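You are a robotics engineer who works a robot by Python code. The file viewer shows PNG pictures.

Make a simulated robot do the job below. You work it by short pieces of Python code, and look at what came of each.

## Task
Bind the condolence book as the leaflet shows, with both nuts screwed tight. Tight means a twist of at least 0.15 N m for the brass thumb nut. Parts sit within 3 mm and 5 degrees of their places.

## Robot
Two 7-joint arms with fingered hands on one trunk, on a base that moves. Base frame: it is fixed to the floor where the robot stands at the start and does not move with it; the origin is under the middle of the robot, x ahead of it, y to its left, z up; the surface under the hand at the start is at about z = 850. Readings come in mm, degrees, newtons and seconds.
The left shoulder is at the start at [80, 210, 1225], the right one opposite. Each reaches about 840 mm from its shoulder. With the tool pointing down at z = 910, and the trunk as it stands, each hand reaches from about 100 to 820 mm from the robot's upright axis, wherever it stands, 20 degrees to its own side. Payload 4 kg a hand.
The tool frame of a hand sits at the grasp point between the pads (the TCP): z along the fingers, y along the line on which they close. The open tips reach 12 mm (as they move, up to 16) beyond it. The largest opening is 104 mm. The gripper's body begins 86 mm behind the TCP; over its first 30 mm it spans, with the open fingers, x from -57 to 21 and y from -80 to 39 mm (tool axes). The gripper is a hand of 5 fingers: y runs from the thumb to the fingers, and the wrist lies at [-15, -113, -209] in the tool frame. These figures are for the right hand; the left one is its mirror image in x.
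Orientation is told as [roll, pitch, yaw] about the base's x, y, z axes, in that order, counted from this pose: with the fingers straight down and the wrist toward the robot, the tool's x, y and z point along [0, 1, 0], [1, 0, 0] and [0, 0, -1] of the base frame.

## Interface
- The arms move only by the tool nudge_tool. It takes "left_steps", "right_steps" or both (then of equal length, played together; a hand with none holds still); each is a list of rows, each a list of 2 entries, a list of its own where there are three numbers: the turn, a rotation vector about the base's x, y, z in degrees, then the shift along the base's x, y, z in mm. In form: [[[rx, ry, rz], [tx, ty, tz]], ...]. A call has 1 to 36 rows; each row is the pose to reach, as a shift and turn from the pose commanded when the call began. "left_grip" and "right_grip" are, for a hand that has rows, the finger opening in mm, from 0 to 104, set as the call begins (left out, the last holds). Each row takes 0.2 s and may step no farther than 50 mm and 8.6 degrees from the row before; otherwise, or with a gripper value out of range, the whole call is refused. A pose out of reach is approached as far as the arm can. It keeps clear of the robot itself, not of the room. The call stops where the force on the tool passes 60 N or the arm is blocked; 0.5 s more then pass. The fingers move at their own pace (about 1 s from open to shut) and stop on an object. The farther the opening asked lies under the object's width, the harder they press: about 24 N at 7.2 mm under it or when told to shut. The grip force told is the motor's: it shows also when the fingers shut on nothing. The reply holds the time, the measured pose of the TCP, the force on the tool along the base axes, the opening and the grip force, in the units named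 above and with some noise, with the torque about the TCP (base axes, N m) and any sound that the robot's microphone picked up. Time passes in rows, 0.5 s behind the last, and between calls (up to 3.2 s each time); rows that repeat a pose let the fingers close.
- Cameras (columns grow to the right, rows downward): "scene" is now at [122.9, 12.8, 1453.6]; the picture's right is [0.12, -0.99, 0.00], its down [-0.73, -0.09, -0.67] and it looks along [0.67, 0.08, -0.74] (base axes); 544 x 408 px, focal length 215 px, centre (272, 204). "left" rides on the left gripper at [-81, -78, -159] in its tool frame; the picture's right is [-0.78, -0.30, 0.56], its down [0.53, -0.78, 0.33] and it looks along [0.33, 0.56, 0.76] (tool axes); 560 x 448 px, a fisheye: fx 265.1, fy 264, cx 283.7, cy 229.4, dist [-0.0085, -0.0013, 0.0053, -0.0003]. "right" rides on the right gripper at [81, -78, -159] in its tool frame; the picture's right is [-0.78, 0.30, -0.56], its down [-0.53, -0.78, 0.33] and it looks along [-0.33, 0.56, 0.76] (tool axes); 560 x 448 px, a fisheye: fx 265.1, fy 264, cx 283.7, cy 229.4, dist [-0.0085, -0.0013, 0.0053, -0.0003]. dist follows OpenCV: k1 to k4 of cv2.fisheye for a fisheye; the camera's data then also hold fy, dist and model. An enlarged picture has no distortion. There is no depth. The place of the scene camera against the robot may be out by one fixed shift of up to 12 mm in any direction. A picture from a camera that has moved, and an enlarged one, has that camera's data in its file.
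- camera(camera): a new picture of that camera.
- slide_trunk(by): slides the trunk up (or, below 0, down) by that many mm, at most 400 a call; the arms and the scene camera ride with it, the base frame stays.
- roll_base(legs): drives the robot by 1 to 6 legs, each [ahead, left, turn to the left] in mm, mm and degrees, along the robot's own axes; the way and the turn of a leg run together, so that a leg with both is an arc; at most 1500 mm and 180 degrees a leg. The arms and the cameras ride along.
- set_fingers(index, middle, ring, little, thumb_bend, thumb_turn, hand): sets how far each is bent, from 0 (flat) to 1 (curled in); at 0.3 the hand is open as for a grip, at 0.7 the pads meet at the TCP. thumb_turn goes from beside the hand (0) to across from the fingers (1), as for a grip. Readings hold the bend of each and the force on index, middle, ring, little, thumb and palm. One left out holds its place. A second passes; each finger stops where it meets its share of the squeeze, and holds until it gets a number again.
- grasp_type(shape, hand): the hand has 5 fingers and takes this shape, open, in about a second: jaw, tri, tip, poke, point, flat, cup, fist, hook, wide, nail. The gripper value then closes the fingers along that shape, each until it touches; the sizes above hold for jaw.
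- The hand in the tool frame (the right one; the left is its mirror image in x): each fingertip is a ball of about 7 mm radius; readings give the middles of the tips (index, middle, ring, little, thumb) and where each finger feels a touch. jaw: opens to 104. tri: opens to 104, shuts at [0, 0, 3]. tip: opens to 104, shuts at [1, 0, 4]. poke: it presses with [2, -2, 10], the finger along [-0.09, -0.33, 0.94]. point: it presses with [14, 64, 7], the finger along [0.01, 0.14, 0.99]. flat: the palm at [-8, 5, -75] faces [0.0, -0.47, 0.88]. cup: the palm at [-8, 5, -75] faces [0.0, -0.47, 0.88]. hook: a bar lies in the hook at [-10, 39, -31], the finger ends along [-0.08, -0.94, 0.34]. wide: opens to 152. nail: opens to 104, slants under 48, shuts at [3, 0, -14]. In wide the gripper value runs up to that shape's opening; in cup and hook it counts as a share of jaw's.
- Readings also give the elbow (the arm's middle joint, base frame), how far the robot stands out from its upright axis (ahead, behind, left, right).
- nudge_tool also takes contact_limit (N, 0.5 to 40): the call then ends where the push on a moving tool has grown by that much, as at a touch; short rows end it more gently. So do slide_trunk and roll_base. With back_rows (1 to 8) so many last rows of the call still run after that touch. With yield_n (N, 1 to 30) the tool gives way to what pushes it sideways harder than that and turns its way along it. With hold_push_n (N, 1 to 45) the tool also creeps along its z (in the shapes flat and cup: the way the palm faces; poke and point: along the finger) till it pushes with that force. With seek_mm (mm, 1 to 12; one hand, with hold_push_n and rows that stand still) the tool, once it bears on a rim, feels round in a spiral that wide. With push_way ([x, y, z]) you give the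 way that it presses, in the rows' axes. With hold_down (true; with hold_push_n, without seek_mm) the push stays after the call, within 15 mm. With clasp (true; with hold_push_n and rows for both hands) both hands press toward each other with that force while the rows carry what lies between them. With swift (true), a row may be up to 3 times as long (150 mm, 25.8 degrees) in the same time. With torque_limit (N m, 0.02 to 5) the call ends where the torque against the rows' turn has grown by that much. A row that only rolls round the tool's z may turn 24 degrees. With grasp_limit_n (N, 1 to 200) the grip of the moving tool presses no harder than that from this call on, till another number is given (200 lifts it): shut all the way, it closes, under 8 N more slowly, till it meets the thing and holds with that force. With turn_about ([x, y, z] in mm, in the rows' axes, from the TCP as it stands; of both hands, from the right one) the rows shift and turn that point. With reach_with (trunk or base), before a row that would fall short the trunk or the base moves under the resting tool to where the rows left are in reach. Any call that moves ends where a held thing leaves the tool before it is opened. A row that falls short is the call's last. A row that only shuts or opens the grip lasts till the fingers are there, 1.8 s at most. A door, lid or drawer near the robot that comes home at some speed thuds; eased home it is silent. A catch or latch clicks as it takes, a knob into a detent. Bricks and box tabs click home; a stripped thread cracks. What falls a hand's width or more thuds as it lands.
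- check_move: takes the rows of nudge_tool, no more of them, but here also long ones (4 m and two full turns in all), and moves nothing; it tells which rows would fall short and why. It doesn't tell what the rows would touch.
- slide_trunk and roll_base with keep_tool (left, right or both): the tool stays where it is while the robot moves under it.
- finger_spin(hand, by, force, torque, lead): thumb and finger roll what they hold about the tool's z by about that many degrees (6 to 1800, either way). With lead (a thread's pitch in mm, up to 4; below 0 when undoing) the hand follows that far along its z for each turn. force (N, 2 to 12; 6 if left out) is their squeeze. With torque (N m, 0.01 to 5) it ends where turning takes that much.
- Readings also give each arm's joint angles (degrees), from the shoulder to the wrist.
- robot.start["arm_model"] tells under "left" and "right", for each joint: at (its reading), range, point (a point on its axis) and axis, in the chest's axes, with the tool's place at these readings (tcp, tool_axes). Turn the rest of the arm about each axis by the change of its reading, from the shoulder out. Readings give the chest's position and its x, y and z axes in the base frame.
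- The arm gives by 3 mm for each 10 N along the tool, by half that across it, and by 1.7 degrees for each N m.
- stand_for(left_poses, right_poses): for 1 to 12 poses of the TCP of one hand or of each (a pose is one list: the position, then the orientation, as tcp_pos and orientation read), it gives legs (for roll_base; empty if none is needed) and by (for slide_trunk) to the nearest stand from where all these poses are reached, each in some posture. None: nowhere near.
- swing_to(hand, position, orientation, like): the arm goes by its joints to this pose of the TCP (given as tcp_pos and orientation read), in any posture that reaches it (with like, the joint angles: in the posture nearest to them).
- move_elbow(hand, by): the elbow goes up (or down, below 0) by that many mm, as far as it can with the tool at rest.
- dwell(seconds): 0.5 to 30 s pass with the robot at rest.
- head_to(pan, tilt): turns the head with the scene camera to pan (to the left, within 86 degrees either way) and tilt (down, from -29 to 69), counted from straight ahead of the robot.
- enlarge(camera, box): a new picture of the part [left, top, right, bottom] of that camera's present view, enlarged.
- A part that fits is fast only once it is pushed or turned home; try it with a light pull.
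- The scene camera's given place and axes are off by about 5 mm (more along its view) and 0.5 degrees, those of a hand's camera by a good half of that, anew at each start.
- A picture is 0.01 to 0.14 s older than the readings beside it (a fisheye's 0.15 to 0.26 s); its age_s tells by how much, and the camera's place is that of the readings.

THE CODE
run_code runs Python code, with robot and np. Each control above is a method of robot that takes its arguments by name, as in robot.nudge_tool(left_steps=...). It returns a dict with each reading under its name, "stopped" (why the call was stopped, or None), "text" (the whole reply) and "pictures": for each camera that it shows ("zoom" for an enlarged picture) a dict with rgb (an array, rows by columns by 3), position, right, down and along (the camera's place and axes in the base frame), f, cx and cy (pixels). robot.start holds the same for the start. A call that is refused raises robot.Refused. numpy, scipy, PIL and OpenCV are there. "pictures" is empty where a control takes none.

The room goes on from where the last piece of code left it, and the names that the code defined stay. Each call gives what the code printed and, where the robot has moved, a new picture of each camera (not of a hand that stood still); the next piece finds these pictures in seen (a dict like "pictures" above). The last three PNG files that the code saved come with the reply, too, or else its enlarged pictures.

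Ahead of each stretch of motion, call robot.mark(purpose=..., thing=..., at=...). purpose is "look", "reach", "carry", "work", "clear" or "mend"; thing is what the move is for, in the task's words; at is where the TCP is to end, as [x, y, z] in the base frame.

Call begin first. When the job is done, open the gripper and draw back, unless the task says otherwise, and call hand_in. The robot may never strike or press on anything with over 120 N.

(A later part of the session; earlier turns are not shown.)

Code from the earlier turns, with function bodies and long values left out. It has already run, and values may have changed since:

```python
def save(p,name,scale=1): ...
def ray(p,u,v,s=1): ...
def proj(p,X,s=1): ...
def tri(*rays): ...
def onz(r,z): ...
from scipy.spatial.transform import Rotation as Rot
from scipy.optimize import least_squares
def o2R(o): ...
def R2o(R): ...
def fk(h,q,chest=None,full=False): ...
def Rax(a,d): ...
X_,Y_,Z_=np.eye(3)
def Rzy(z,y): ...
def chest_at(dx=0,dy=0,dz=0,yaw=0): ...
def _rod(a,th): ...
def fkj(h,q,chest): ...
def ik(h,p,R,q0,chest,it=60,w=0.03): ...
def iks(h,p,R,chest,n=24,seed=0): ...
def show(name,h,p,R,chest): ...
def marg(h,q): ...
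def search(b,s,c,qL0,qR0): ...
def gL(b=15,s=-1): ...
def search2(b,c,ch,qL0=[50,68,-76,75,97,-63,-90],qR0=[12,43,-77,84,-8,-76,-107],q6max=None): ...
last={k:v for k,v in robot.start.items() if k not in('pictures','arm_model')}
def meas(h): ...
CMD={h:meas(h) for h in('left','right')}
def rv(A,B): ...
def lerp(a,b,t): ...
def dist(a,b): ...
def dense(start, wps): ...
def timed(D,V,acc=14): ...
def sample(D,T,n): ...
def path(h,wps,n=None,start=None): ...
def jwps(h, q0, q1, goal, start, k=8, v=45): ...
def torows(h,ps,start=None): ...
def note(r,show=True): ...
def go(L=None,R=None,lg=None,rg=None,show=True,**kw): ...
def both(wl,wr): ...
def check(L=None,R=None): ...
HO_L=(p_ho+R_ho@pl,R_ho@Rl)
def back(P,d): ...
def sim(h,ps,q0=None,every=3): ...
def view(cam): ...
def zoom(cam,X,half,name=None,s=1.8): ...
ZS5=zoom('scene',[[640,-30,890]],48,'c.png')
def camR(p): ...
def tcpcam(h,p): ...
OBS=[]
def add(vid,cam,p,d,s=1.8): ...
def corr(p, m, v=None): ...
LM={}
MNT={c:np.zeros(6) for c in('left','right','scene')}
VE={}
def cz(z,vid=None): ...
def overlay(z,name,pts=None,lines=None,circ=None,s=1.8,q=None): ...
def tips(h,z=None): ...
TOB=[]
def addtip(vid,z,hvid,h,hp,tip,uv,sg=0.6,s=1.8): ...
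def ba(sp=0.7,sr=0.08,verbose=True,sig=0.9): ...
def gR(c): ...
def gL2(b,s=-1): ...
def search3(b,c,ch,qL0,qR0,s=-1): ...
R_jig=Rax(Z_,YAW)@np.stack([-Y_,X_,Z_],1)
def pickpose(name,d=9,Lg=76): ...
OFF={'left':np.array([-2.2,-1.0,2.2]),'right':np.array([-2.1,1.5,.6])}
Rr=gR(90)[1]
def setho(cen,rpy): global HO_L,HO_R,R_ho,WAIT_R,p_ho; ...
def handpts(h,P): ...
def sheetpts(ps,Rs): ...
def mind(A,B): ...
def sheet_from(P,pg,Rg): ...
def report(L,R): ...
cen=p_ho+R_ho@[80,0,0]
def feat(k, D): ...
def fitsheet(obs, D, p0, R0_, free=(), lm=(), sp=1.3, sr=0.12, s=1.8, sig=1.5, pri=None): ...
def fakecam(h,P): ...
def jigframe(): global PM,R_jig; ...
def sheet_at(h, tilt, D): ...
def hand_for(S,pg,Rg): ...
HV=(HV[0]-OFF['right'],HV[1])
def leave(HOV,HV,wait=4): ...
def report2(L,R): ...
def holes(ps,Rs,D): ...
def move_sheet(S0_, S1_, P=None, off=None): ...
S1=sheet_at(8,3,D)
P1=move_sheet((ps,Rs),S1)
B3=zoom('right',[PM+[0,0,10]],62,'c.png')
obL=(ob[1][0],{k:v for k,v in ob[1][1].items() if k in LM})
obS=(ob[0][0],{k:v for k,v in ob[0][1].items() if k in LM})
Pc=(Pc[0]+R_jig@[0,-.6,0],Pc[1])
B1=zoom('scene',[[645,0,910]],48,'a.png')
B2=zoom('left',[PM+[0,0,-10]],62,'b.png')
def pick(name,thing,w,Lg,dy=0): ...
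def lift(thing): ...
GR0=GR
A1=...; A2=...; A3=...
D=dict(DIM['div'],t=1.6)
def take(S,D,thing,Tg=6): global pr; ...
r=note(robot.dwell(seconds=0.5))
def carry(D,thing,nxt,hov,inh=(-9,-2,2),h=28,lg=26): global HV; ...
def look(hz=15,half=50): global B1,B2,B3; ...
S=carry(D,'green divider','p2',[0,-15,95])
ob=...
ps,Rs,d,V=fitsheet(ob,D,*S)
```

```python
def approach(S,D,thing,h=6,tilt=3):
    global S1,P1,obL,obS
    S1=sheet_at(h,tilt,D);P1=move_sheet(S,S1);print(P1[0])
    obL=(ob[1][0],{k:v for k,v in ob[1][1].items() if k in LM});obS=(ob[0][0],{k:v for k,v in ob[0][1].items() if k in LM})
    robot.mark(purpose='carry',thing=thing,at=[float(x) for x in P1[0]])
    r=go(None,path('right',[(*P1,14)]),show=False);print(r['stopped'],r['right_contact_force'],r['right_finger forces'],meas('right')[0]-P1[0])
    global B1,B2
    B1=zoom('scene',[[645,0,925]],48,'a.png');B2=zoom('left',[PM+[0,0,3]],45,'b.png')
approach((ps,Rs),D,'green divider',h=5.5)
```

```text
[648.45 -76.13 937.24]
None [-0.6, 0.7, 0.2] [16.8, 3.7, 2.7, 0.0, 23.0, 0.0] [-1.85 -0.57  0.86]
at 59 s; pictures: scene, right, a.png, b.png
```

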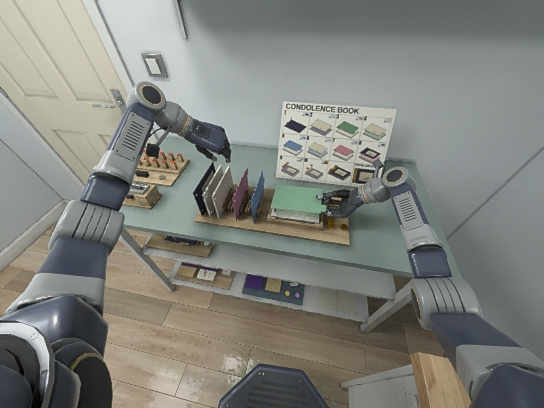

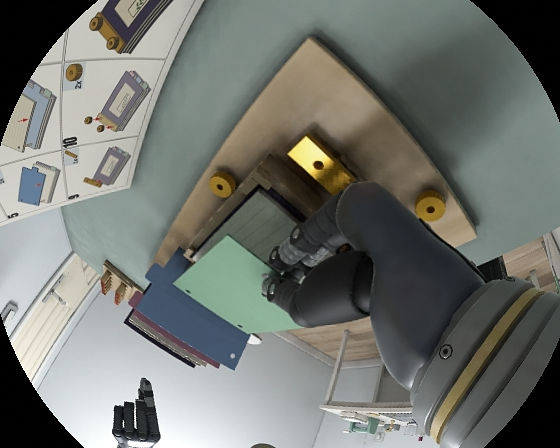

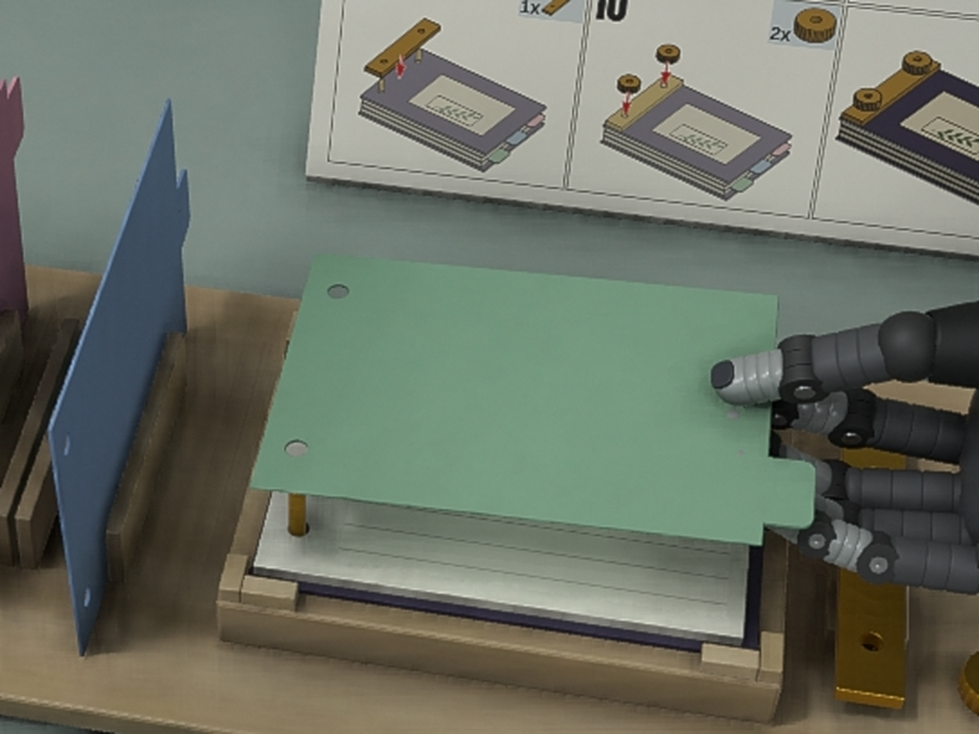

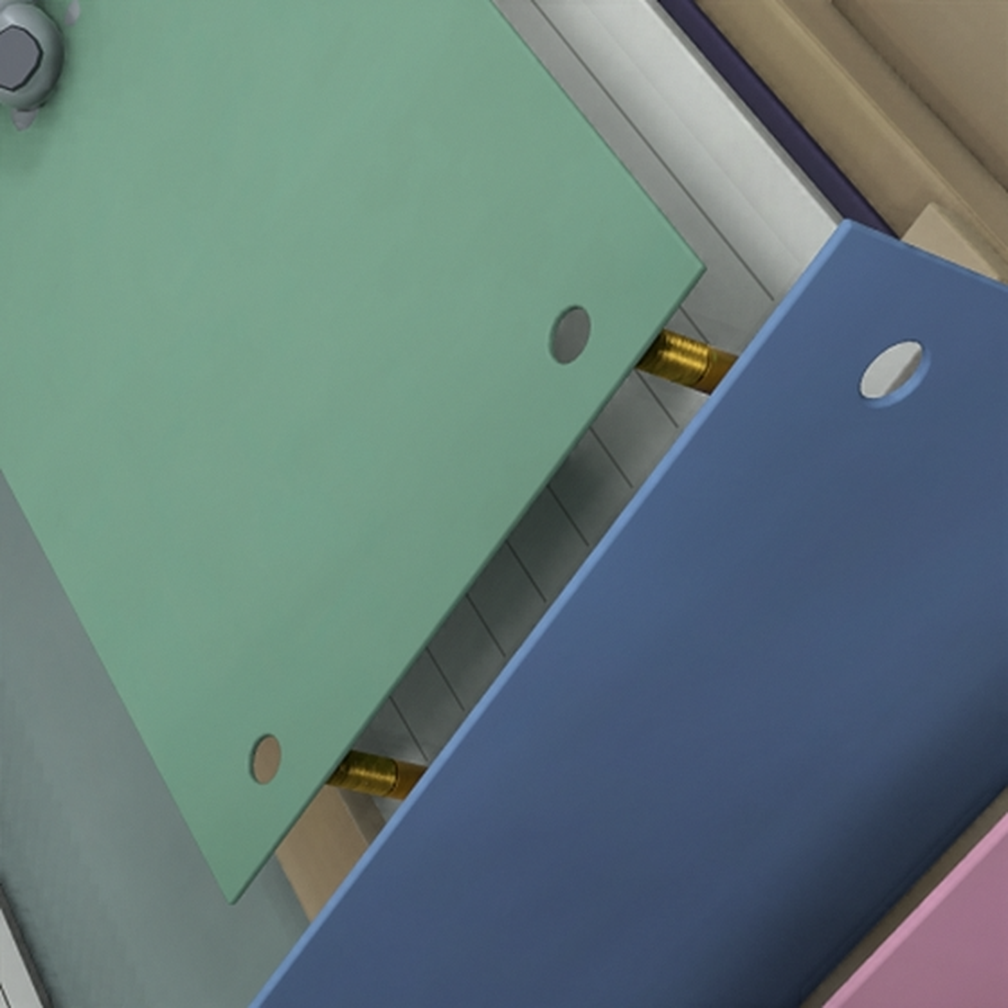

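```python
ob2=[(B1,{'stu':(314,254),'ftu':(778,296),'sbu':(252,486),'fbu':(761,543),'htu':(338,291),'hbu':(296,448),'SHn':(872,641),'blue top near':(49,431)}),
(B2,{'sbu':(700,267),'stu':(230,904),'hbu':(569,335),'htu':(264,759),'blue top near':(847,222)}),obL,obS]
ps,Rs,d,V=fitsheet(ob2,D,*S1);holes(ps,Rs,D)
def thread(S,D,thing,ztcp,tilt,h0=3.5,t0=3):
    global Pc
    hf=ztcp-PM[2]-(D['Ls']-7-D['hL'])*np.sin(np.radians(tilt))
    P0=CMD['right'];Pa=move_sheet(S,sheet_at(h0,t0,D));Pb=move_sheet(S,sheet_at(-4,t0+(tilt-t0)*.4,D));Pc=move_sheet(S,sheet_at(hf,tilt,D));print('h',round(hf,1),Pa[0],Pb[0],Pc[0])
    robot.mark(purpose='carry',thing=thing,at=[float(x) for x in Pc[0]])
    r=go(None,path('right',[(*Pa,3),(*Pb,3.5,2),(*Pc,5)]),show=False);print(r['stopped'],r['right_contact_force'],r['right_torque'],r['right_finger forces'])
    global B1,B2
    B1=zoom('scene',[[645,0,920]],48,'a.png');B2=zoom('left',[PM+[0,0,-3]],45,'b.png')
off=max(np.linalg.norm((ps+Rs@feat(k,D)-LM[P])[:2]) for k,P in(('hbm','PN'),('htm','PF')))
if off<3: thread((ps,Rs),D,'green divider',933,9.5)
```

```text
rms 2.34 [('scene', 'stu', [1.1, -6.8]), ('scene', 'sbu', [0.2, -5.5]), ('scene', 'htu', [0.7, -4.6]), ('scene', 'hbu', [2.9, -5.3]), ('left', 'htu', [2.7, -0.8]), ('left', 'PN', [-3.0, 2.7]), ('scene', 'blue top far', [-0.7, 5.3])] {}
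   left [-0.52 -0.65 -1.7   0.09  0.02  0.05]
   scene [ 0.38 -0.07 -0.39  0.09 -0.07 -0.07]
PN hole - post (L,T,up) [0.45 1.56 7.72]
PF hole - post (L,T,up) [0.67 0.97 8.27]
sheet turn about L,T,N [ 0.58 -1.64 -0.18]
h -17.8 [647.7  -75.38 936.02] [647.73 -74.92 934.91] [647.82 -73.7  930.66]
None [0.1, 0.0, 1.1] [0.03, -0.01, 0.01] [17.1, 2.9, 2.4, 1.3, 23.9, 0.0]
at 62 s; pictures: scene, right, a.png, b.png
```

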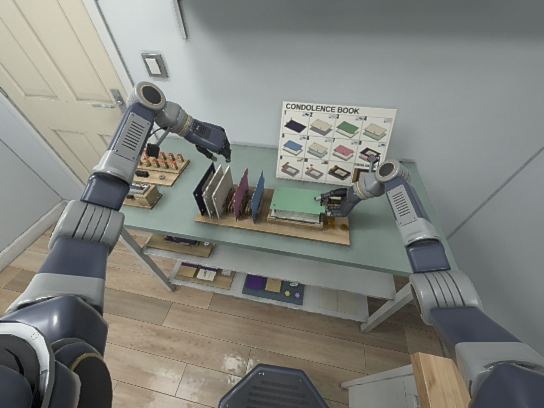

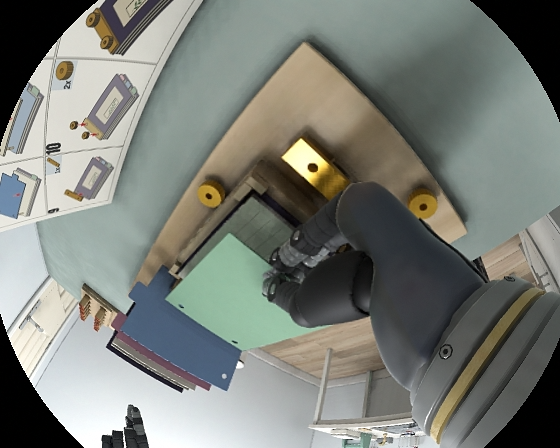

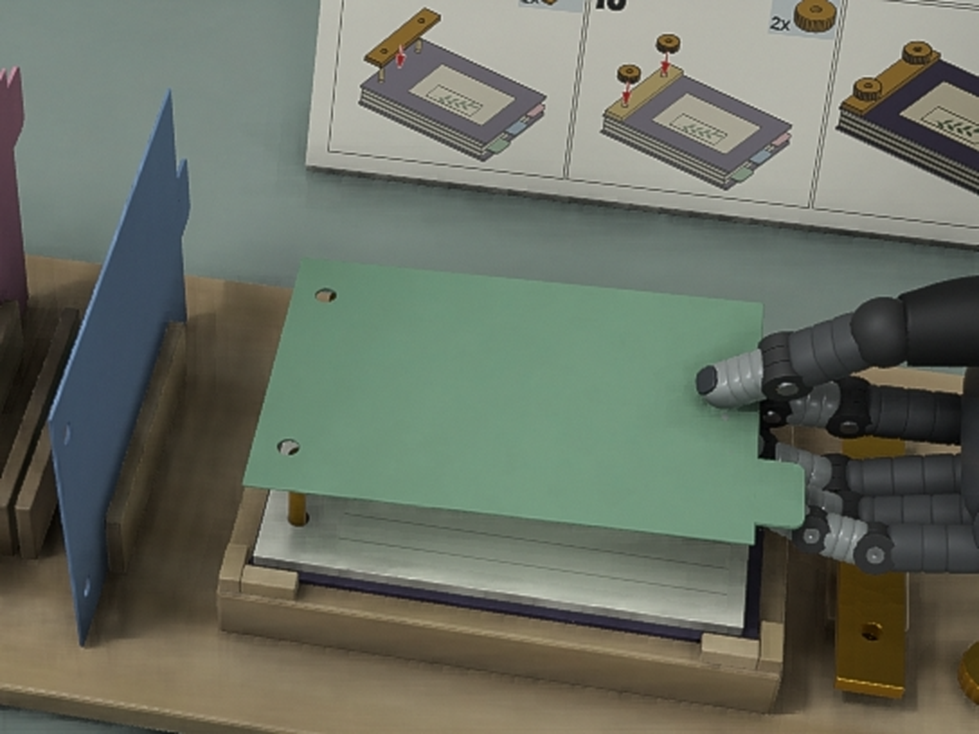

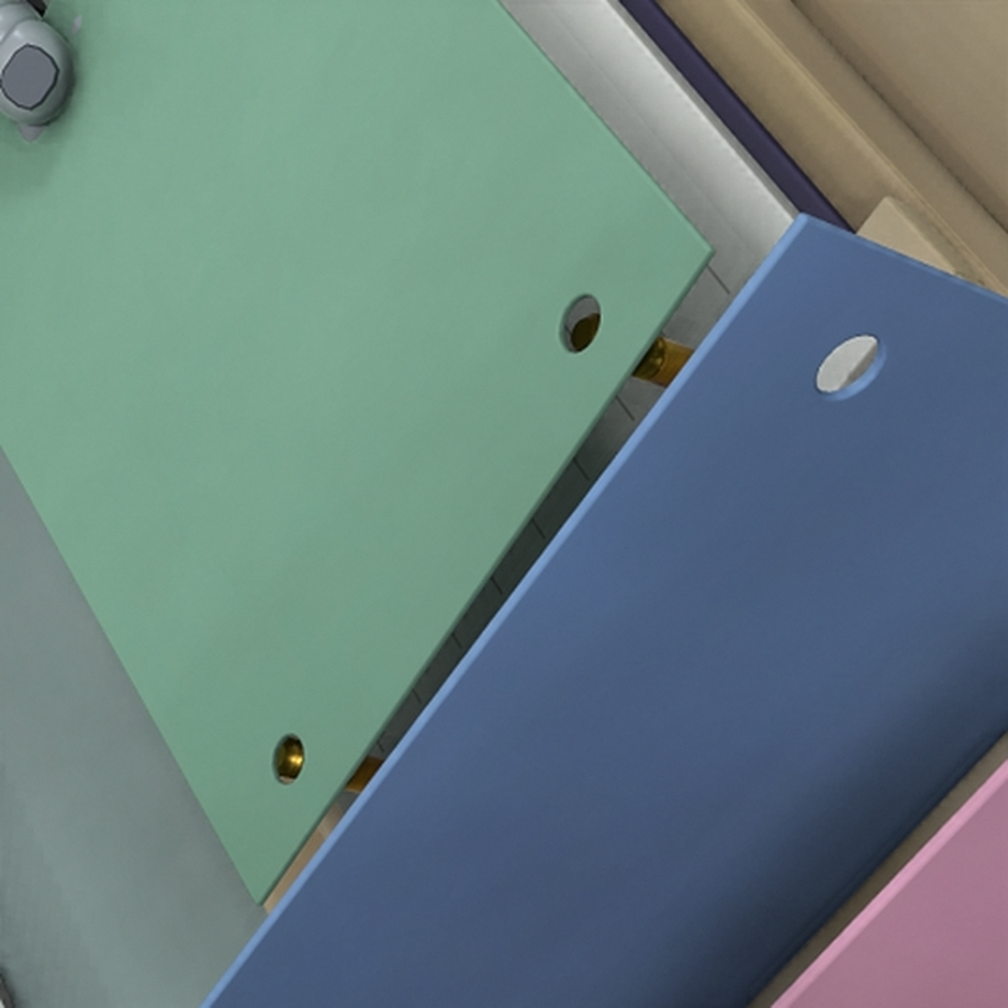

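```python
print(np.linalg.norm(LM['PF']-LM['PN']),LM['PN'],LM['PF'],LM['PNb'],LM['PFb'])
for z,o in [(ZS5,{'SHn':(801,549)}),obS,ob2[0],(B1,{'SHn':(872,631)})]:
    print(z['t'],z['position'],z['along']*1000,z['f'],z['cx'],z['cy'],proj(cz(z),LM['SHn'],1.8)[0]-o['SHn'])
for z,uv in [(obL[0],(905,230)),(ob2[1][0],(847,222)),(B2,(803,215))]:
    print(z['t'],z['position'],z['along']*1000,z['f'],z['cx'],z['cy'],proj(cz(z),LM['blue top near'],1.8)[0]-uv)
```

```text
75.57843931849801 [609.88  69.43 927.11] [685.27  64.01 927.32] [609.73  69.72 888.44] [685.54  64.36 888.82]
6.3 [ 123.1   12.3 1453.6] [ 668.1   80.8 -739.6] 1217.0 107.7 198.3 [-0.7  -0.72]
58.3 [ 124.2   11.3 1453.4] [ 667.6   81.3 -740.1] 1217.0 147.3 260.7 [-1.84 -0.17]
59.4 [ 124.2   11.4 1453.4] [ 667.6   81.2 -740.1] 1217.0 147.3 249.3 [-1.75 -0.64]
62.1 [ 124.2   11.4 1453.4] [ 667.6   81.2 -740.1] 1217.0 147.3 243.7 [-1.75 -0.72]
58.3 [ 524.5  334.  1175.1] [ 578.  -605.1 -547.7] 1461.5 52.3 667.6 [14.02  0.15]
59.4 [ 524.6  334.1 1175.1] [ 577.9 -605.1 -547.7] 1455.9 22.4 661.5 [15.37 -0.13]
62.1 [ 524.7  334.1 1175.1] [ 577.9 -605.1 -547.7] 1452.2 -1.3 655.5 [15.21 -2.26]
at 62 s; pictures: none, as the robot has not moved
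```

```python
import inspect
def ba(sp=1.6,sr=0.1,verbose=True,sig=0.9):
    names=sorted({o[3] for o in OBS});vids=sorted({o[0] for o in OBS}|{o[0] for o in TOB}|{o[3] for o in TOB});cams=['left','right','scene']
    for n_ in names:
        if n_ not in LM: LM[n_]=tri(*[ray(corr(o[2],MNT[o[1]],VE.get(o[0])),o[4],o[5]) for o in OBS if o[3]==n_])[0]
    groups={}
    for o in OBS: groups.setdefault(id(o[2]),[]).append(o)
    x0=np.concatenate([MNT[c] for c in cams]+[VE.get(v,np.zeros(6)) for v in vids]+[LM[n_] for n_ in names])
    nv=len(vids);ix={n_:i for i,n_ in enumerate(names)};TP=[]
    for o in TOB: p,R=tcpcam(o[4],o[5]);TP.append(p+R@o[6]-o[5]['position'])
    def res(x):
        M=dict(zip(cams,x[:18].reshape(3,6)));V=dict(zip(vids,x[18:18+6*nv].reshape(-1,6)));P=x[18+6*nv:].reshape(-1,3);r=[];Q={}
        for g in groups.values():
            q=corr(g[0][2],M[g[0][1]],V[g[0][0]]);r.append(((proj(q,P[[ix[o[3]] for o in g]])-[[o[4],o[5]] for o in g])/np.array([[sig*(.6 if o[3] in('PN','PF','SHn','SHf','nutR','nutB') else 1.3 if ' ' in o[3] else 1)] for o in g])).ravel())
        for o,tp in zip(TOB,TP):
            if id(o[2]) not in Q:Q[id(o[2])]=corr(o[2],M[o[1]],V[o[0]])
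            q=Q[id(o[2])];v=V[o[3]];X=o[5]['position']+v[:3]+tp+np.cross(np.radians(v[3:]),tp)
            r.append((proj(q,X)[0]-[o[7],o[8]])*((X-q['position'])@q['along'])/q['f']/o[9])
        for c in cams: r.append(M[c]/([2,2,2.5,.3,.3,.3] if c!='scene' else [9,9,10,.5,.5,.5]))
        for v in vids: r.append(V[v]/([sp]*3+[sr]*3 if v[0]!='S' else [.5]*3+[.05]*3))
        p=lambda k:P[ix[k]]
        r.append(np.r_[np.linalg.norm(p('PN')-p('PF'))-75,np.linalg.norm(p('SHn')-p('SHf'))-75,(p('PN')-p('PNb'))[:2]/3,(p('PF')-p('PFb'))[:2]/3,(p('PN')-p('PF'))[2]/2,(p('SHn')-p('SHf'))[2]/2,(p('nutR')-p('nutB'))[2]/3]/.05)
        return np.concatenate(r)
    o=least_squares(res,x0,loss='soft_l1',f_scale=2.,max_nfev=30);x=o.x
    MNT.update(zip(cams,x[:18].reshape(3,6)));VE.update(zip(vids,x[18:18+6*nv].reshape(-1,6)));LM.update(zip(names,x[18+6*nv:].reshape(-1,3)))
    r=res(x)[:2*len(OBS)].reshape(-1,2);ol=[o_ for g in groups.values() for o_ in g]
    print('rms',np.sqrt((r**2).mean()),'cost',o.cost,[(a[0],a[3],np.round(b,1).tolist()) for a,b in zip(ol,r) if np.abs(b).max()>2.4])
    if verbose:
        for c in cams:print(c,MNT[c])
        for v in vids:print(v,VE[v])
add('L4','left',obL[0],obL[1]);add('S3','scene',obS[0],obS[1])
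add('R4','right',ob[2][0],{'blue top near':(682,796),'blue top far':(43,358)})
ba();jigframe()
for k in('PN','PF','PNb','SHn','SHf','blue top near','blue top far'):print(k,LM[k])
ps,Rs,d,V=fitsheet(ob2,D,*S1);holes(ps,Rs,D)
ob3=[(B1,{'stu':(302,260),'ftu':(762,303),'sbu':(244,483),'fbu':(754,543),'htu':(326,295),'hbu':(288,447),'SHn':(872,631),'blue top near':(49,421)}),
(B2,{'sbu':(709,250),'stu':(259,903),'hbu':(580,323),'htu':(288,758),'blue top near':(803,215)}),obL,obS]
ps,Rs,d,V=fitsheet(ob3,D,*S1);holes(ps,Rs,D)
ps,Rs,d,V=fitsheet(ob3,D,*S1,free=('Ls','W','hL','hs'));holes(ps,Rs,d)
```

```text
rms 0.6515276493223611 cost 99.92340993361361 [('L0', 'CFR', [-4.7, 0.0]), ('R0', 'SNR', [0.1, 3.4])]
left [ 0.46 -0.01  1.17  0.42  0.25  0.18]
right [ 0.64 -0.31  5.04 -0.3   0.16 -0.29]
scene [ -3.15 -10.3    1.42   0.17  -0.51   0.23]
L0 [ 1.66 -0.55 -0.76 -0.04 -0.02 -0.06]
L1 [ 0.45 -2.06 -2.17  0.01  0.06 -0.13]
L2 [-0.45 -0.84 -1.72 -0.04 -0.01  0.04]
L3 [-0.62 -0.16  0.09 -0.01 -0.01  0.02]
L4 [-0.65 -1.18 -1.85  0.01 -0.    0.02]
R0 [-0.17  0.24  1.13  0.01  0.05  0.02]
R1 [ 1.8   0.1   0.59  0.03  0.04 -0.02]
R2 [ 0.88  1.07  0.48  0.03 -0.07  0.04]
R3 [-3.    1.45  4.05  0.05  0.04  0.03]
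R4 [-0.51  1.79  0.79  0.03  0.06 -0.01]
S0 [-0.27 -0.02  0.05 -0.01  0.02  0.01]
S1 [ 0.11 -0.04  0.01 -0.01 -0.01 -0.  ]
S2 [ 0.05  0.07  0.02  0.01 -0.   -0.  ]
S3 [ 0.12  0.   -0.06  0.01 -0.   -0.  ]
PN [609.64  69.62 928.14]
PF [684.46  64.24 928.19]
PNb [609.62  69.7  889.72]
SHn [ 595.77 -123.43  879.36]
SHf [ 670.59 -128.82  879.39]
blue top near [568.99 139.83 977.77]
blue top far [729.17 128.02 977.44]
rms 2.42 [('scene', 'stu', [1.1, -7.2]), ('scene', 'sbu', [-1.6, -5.8]), ('scene', 'fbu', [2.7, 0.8]), ('scene', 'htu', [0.6, -4.9]), ('scene', 'hbu', [1.6, -5.6]), ('left', 'PN', [-2.9, 2.0]), ('scene', 'blue top far', [-1.4, 4.6])] {}
   left [-0.68 -0.65 -0.94  0.07  0.1   0.02]
   scene [-0.72 -0.25  0.37  0.07 -0.09 -0.09]
PN hole - post (L,T,up) [0.24 1.5  7.86]
PF hole - post (L,T,up) [0.7  1.48 8.06]
sheet turn about L,T,N [ 0.18 -1.79 -0.36]
rms 1.01 [] {}
   left [-1.08 -0.33 -0.78  0.03  0.04  0.05]
   scene [ 0.15 -0.12  0.04  0.02 -0.   -0.02]
PN hole - post (L,T,up) [-2.4  -2.19  3.1 ]
PF hole - post (L,T,up) [-3.39 -2.26  0.28]
sheet turn about L,T,N [-2.11 -1.46  0.79]
rms 0.8 [] {'Ls': np.float64(160.83), 'W': np.float64(111.78), 'hL': np.float64(11.72), 'hs': np.float64(75.19)}
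   left [-1.04 -0.56 -1.07  0.02  0.02  0.04]
   scene [ 0.54 -0.05 -0.32  0.01  0.   -0.01]
PN hole - post (L,T,up) [-2.25 -2.31  2.95]
PF hole - post (L,T,up) [-3.35 -2.18  0.3 ]
sheet turn about L,T,N [-1.97 -1.43  0.87]
at 62 s; pictures: none, as the robot has not moved
```

```python
ps,Rs,d,V=fitsheet(ob3,D,*S1)
Sx=sheet_at(1.2,1.5,D);Px=move_sheet((ps,Rs),Sx);print(Px[0]-CMD['right'][0],rv(Px[1],CMD['right'][1]))
robot.mark(purpose='mend',thing='green divider',at=[float(x) for x in Px[0]])
R=path('right',[(*Px,2.5)]);r=go(None,R+[R[-1]])
B1=zoom('scene',[[645,0,920]],48,'a.png');B2=zoom('left',[PM+[0,0,-3]],45,'b.png')
```

```text
rms 1.01 [] {}
   left [-1.08 -0.33 -0.78  0.03  0.04  0.05]
   scene [ 0.15 -0.12  0.04  0.02 -0.   -0.02]
[ 0.03 -3.01 -0.1 ] [-0.19 -2.11 -0.76]
left [ 659.1  244.9 1064.5] err [ 0.78 -1.55  1.84] [ 0.  -0.  -0.3] F [1.2, 0.3, 0.0] M [0.04, -0.02, 0.01] w 26.2 0.1 ff [0.0, 0.1, 0.1, 0.0, 0.1, 0.0] q [ 33.  77. -44.  48.  86. -89. -96.]
right [645.2 -76.1 932.5] err [-2.65  0.61  1.95] [ 0.04 -0.02 -0.27] F [0.2, 1.2, -0.7] M [-0.05, -0.04, 0.01] w 0.0 23.7 ff [16.2, 2.5, 2.4, 0.4, 21.4, 0.1] q [ 16.  54. -30.  48.  62. -84.  97.]
t 63.5 [4.1, 0.4, 1224.7] {'right_touch': [[6.2, -0.4, 4.3], [-10.1, -1.9, 2.3], [-25.8, -3.9, -1.1], [-42.1, -4.2, -12.9], [0.2, -3.1, 3.6]], "right joints allow a turn about the tool's z of": [30.0, -130.0]}
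at 64 s; pictures: scene, right, a.png, b.png
```

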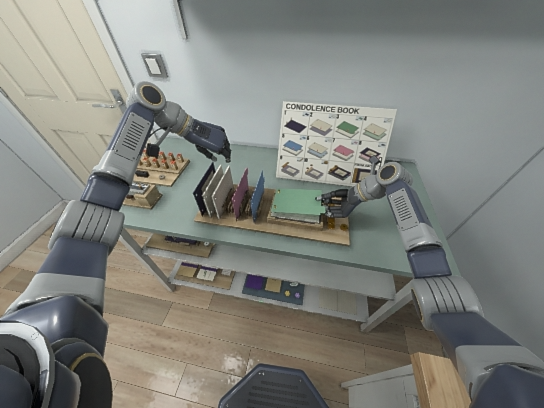

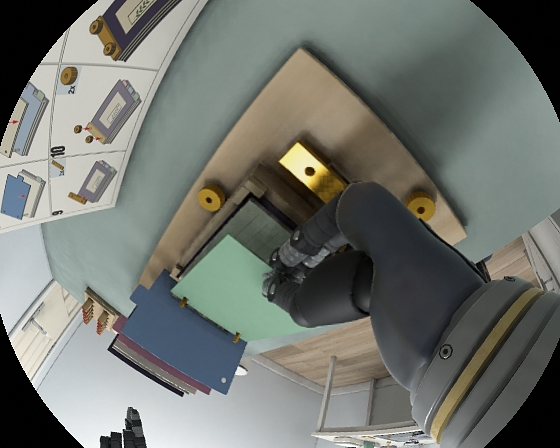

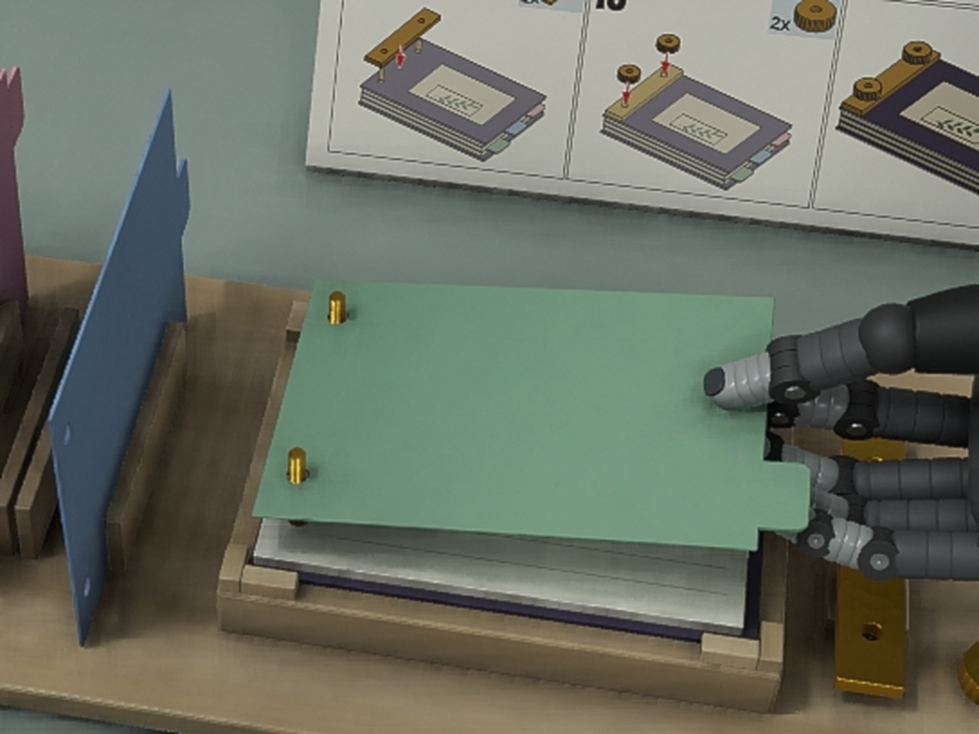

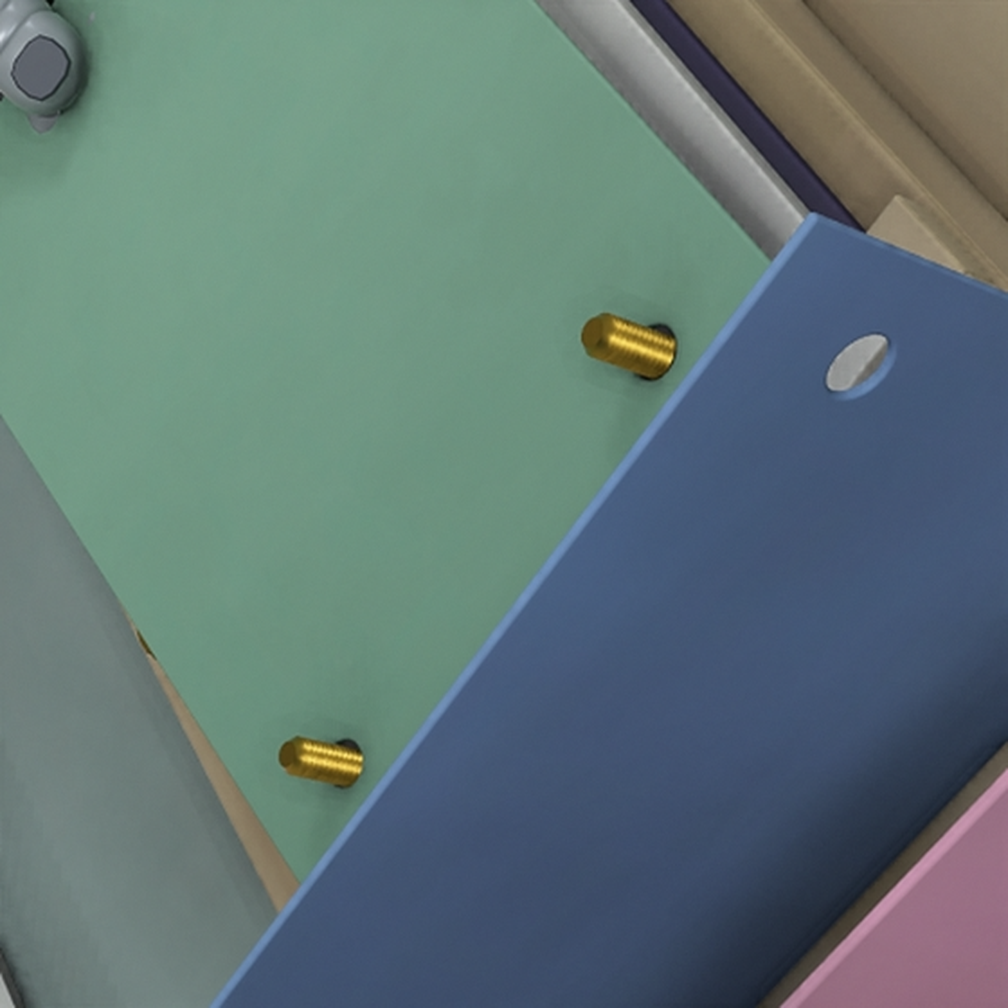

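```python
def release(thing,out=38):
    Pc=CMD['right'];tl=-np.degrees(np.arcsin(Pc[1][2,2]));Rf=R_jig@Rax(Y_,-max(6,tl))@Rr
    P2=(Pc[0]+R_jig@[2,0,2],lerp(Pc,(Pc[0],Rf),.6)[1]);P3=(Pc[0]+R_jig@[out,0,3],Rf)
    robot.mark(purpose='clear',thing=thing,at=[float(x) for x in P3[0]])
    r=go(None,path('right',[(*P2,8,2),(*P3,9)]),rg=12,show=False);print(r['stopped'],r['right_contact_force'],r['right_finger forces'],[k for k in r if 'sound' in k or 'heard' in k],r['text'][-200:] if 'sound' in r['text'] else '')
    global B1,B2
    B1=zoom('scene',[[645,0,910]],48,'a.png');B2=zoom('left',[PM+[0,0,-10]],55,'b.png')
release('green divider')
Z=zoom('left',[LM['p2 top far'],LM['p2 top near']],100);overlay(Z,'c.png',pts=list(LM.values()),q=cz(Z,'L4'))
```

```text
None [0.3, -0.7, -0.2] [0.1, 0.1, 0.0, 0.0, 0.0, 0.1] []
at 65 s; pictures: scene, right, a.png, b.png, c.png
```

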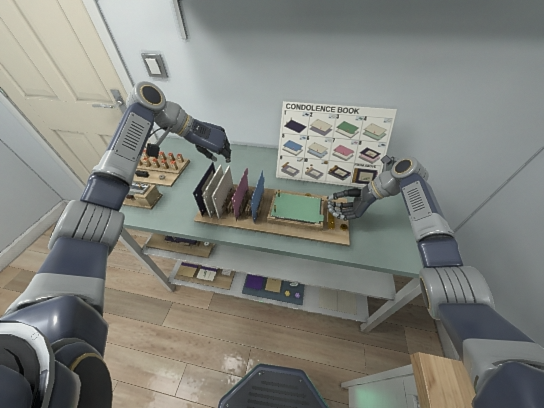

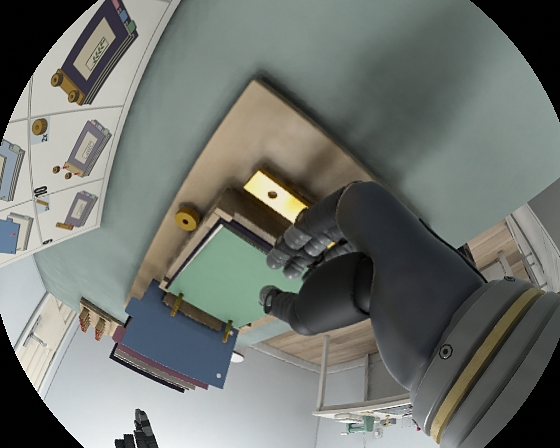

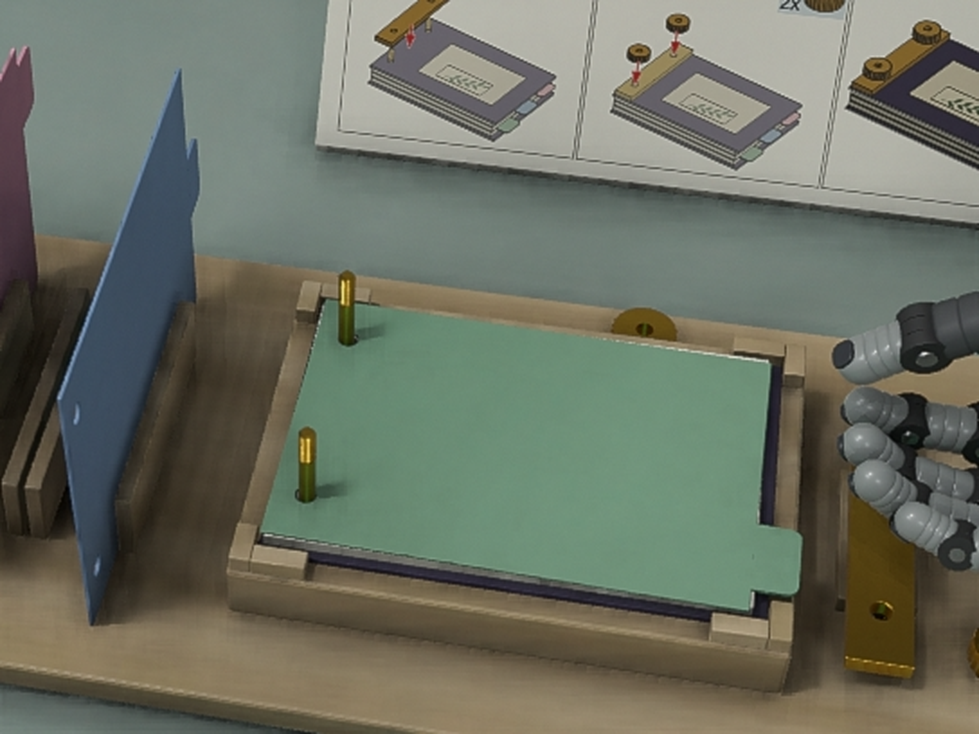

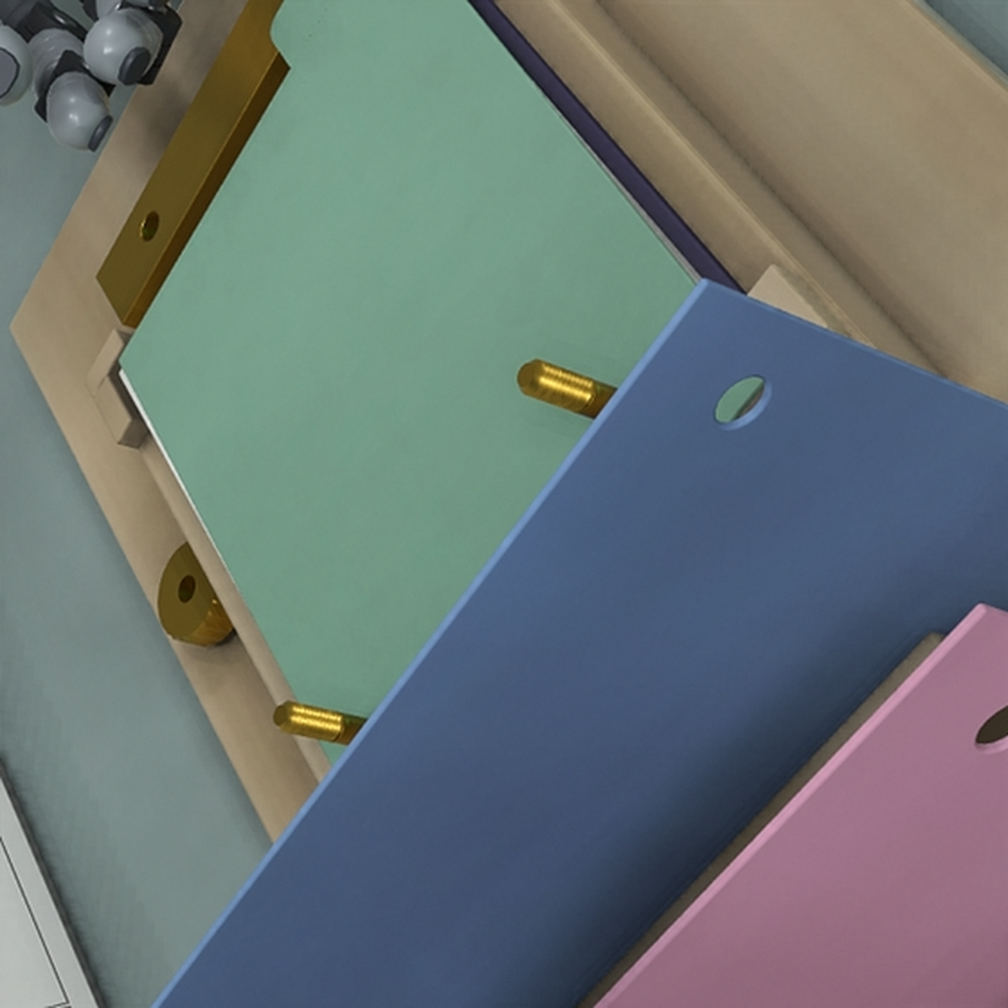

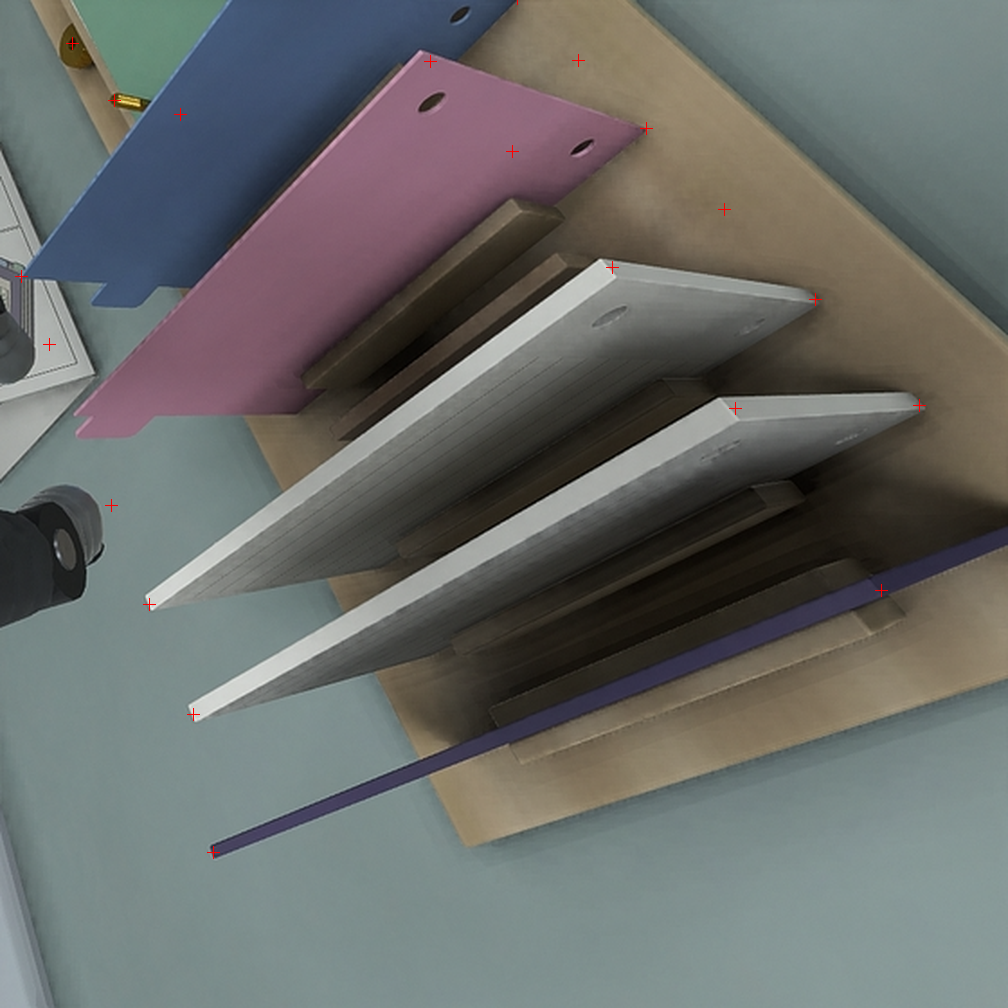

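```python
def pick(name,thing,w,Lg,dy=0):
    G=pickpose(name,d=8.4,Lg=Lg);Gc=(G[0]-OFF['left']+[0,dy,0],G[1])
    robot.mark(purpose='reach',thing=thing,at=[float(x) for x in G[0]])
    r=go(path('left',[(Gc[0]+[0,0,34],Gc[1],24,10),(*Gc,7)]),lg=w,show=False)
    print('down F',r['left_contact_force'],r['left_finger forces'],r.get('left_touch'),r['left_width'],meas('left')[0]-Gc[0])
    if r['stopped'] or np.linalg.norm(r['left_contact_force'])>3.5: return False
    r=go([CMD['left']],lg=0,show=False);print('shut',r['left_width'],r['left_finger forces'],r['left_fingertips'],r['left_contact_force'])
    return r['left_finger forces'][0]>2
def lift2(thing,GR):
    Gc=CMD['left'];Rc=CMD['right'];W=back(GR,45)
    L=path('left',[(Gc[0]+[0,0,28],Gc[1],12,5),(Gc[0]+[-45,3,150],Gc[1],40,45),(*HO_L,45)])
    R=path('right',[(Rc[0]+[-20,-5,50],lerp(Rc,W,.15)[1],30,30),(*W,35)],n=len(L))
    R2=path('right',[(*GR,12)],start=W)
    robot.mark(purpose='carry',thing=thing,at=[float(x) for x in HO_L[0]])
    r=go(L,R+R2,rg=36);print(len(L),len(R2))
    global A1,A2,A3
    A1=zoom('scene',[cen+[-10,0,0]],62,'a.png');A3=zoom('right',[GR[0]],70,'b.png');return r
GRp=(GR0[0]+[0,.5,.5],GR0[1])
if pick('p2','second page block',12.5,79.5): lift2('second page block',GRp)
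```

```text
down F [-0.2, 0.0, 0.9] [0.1, 0.0, 0.0, 0.1, 0.0, 0.0] None 13.3 [-0.59  0.01  2.1 ]
shut 2.7 [22.7, 0.0, 0.0, 0.1, 22.4, 0.1] [[-1.7, 5.4, 3.1], [10.3, -4.1, -52.7], [24.9, -7.2, -60.0], [35.9, -8.5, -66.3], [-0.4, -7.0, 2.6]] [0.4, 0.3, 0.8]
left [ 462.6   33.8 1127.3] err [-0.55  0.06  1.76] [ 0.03 -0.25  0.14] F [-0.1, -1.2, -0.8] M [0.02, -0.02, -0.02] w 2.5 23.7 ff [21.9, 0.0, 0.0, 0.1, 22.3, 0.1] q [  21.   58.  -33.   65.  120. -105.  -84.]
right [ 493.8  -39.  1097.4] err [-1.98  0.93  1.  ] [ 0.08  0.17 -0.38] F [-0.1, 0.5, 0.6] M [0.05, -0.03, -0.01] w 37.1 0.1 ff [0.0, 0.1, 0.0, 0.1, 0.0, 0.1] q [  17.   50.  -20.   67.   88. -104.   50.]
t 73.2 [3.7, 0.0, 1224.7] {'left_touch': [[-1.7, 3.1, 2.7], None, None, None, [-0.5, -2.2, 1.6]], "left joints allow a turn about the tool's z of": [80.0, -270.0], "right joints allow a turn about the tool's z of": [60.0, -100.0]}
15 5
at 73 s; pictures: scene, right, left, a.png, b.png
```

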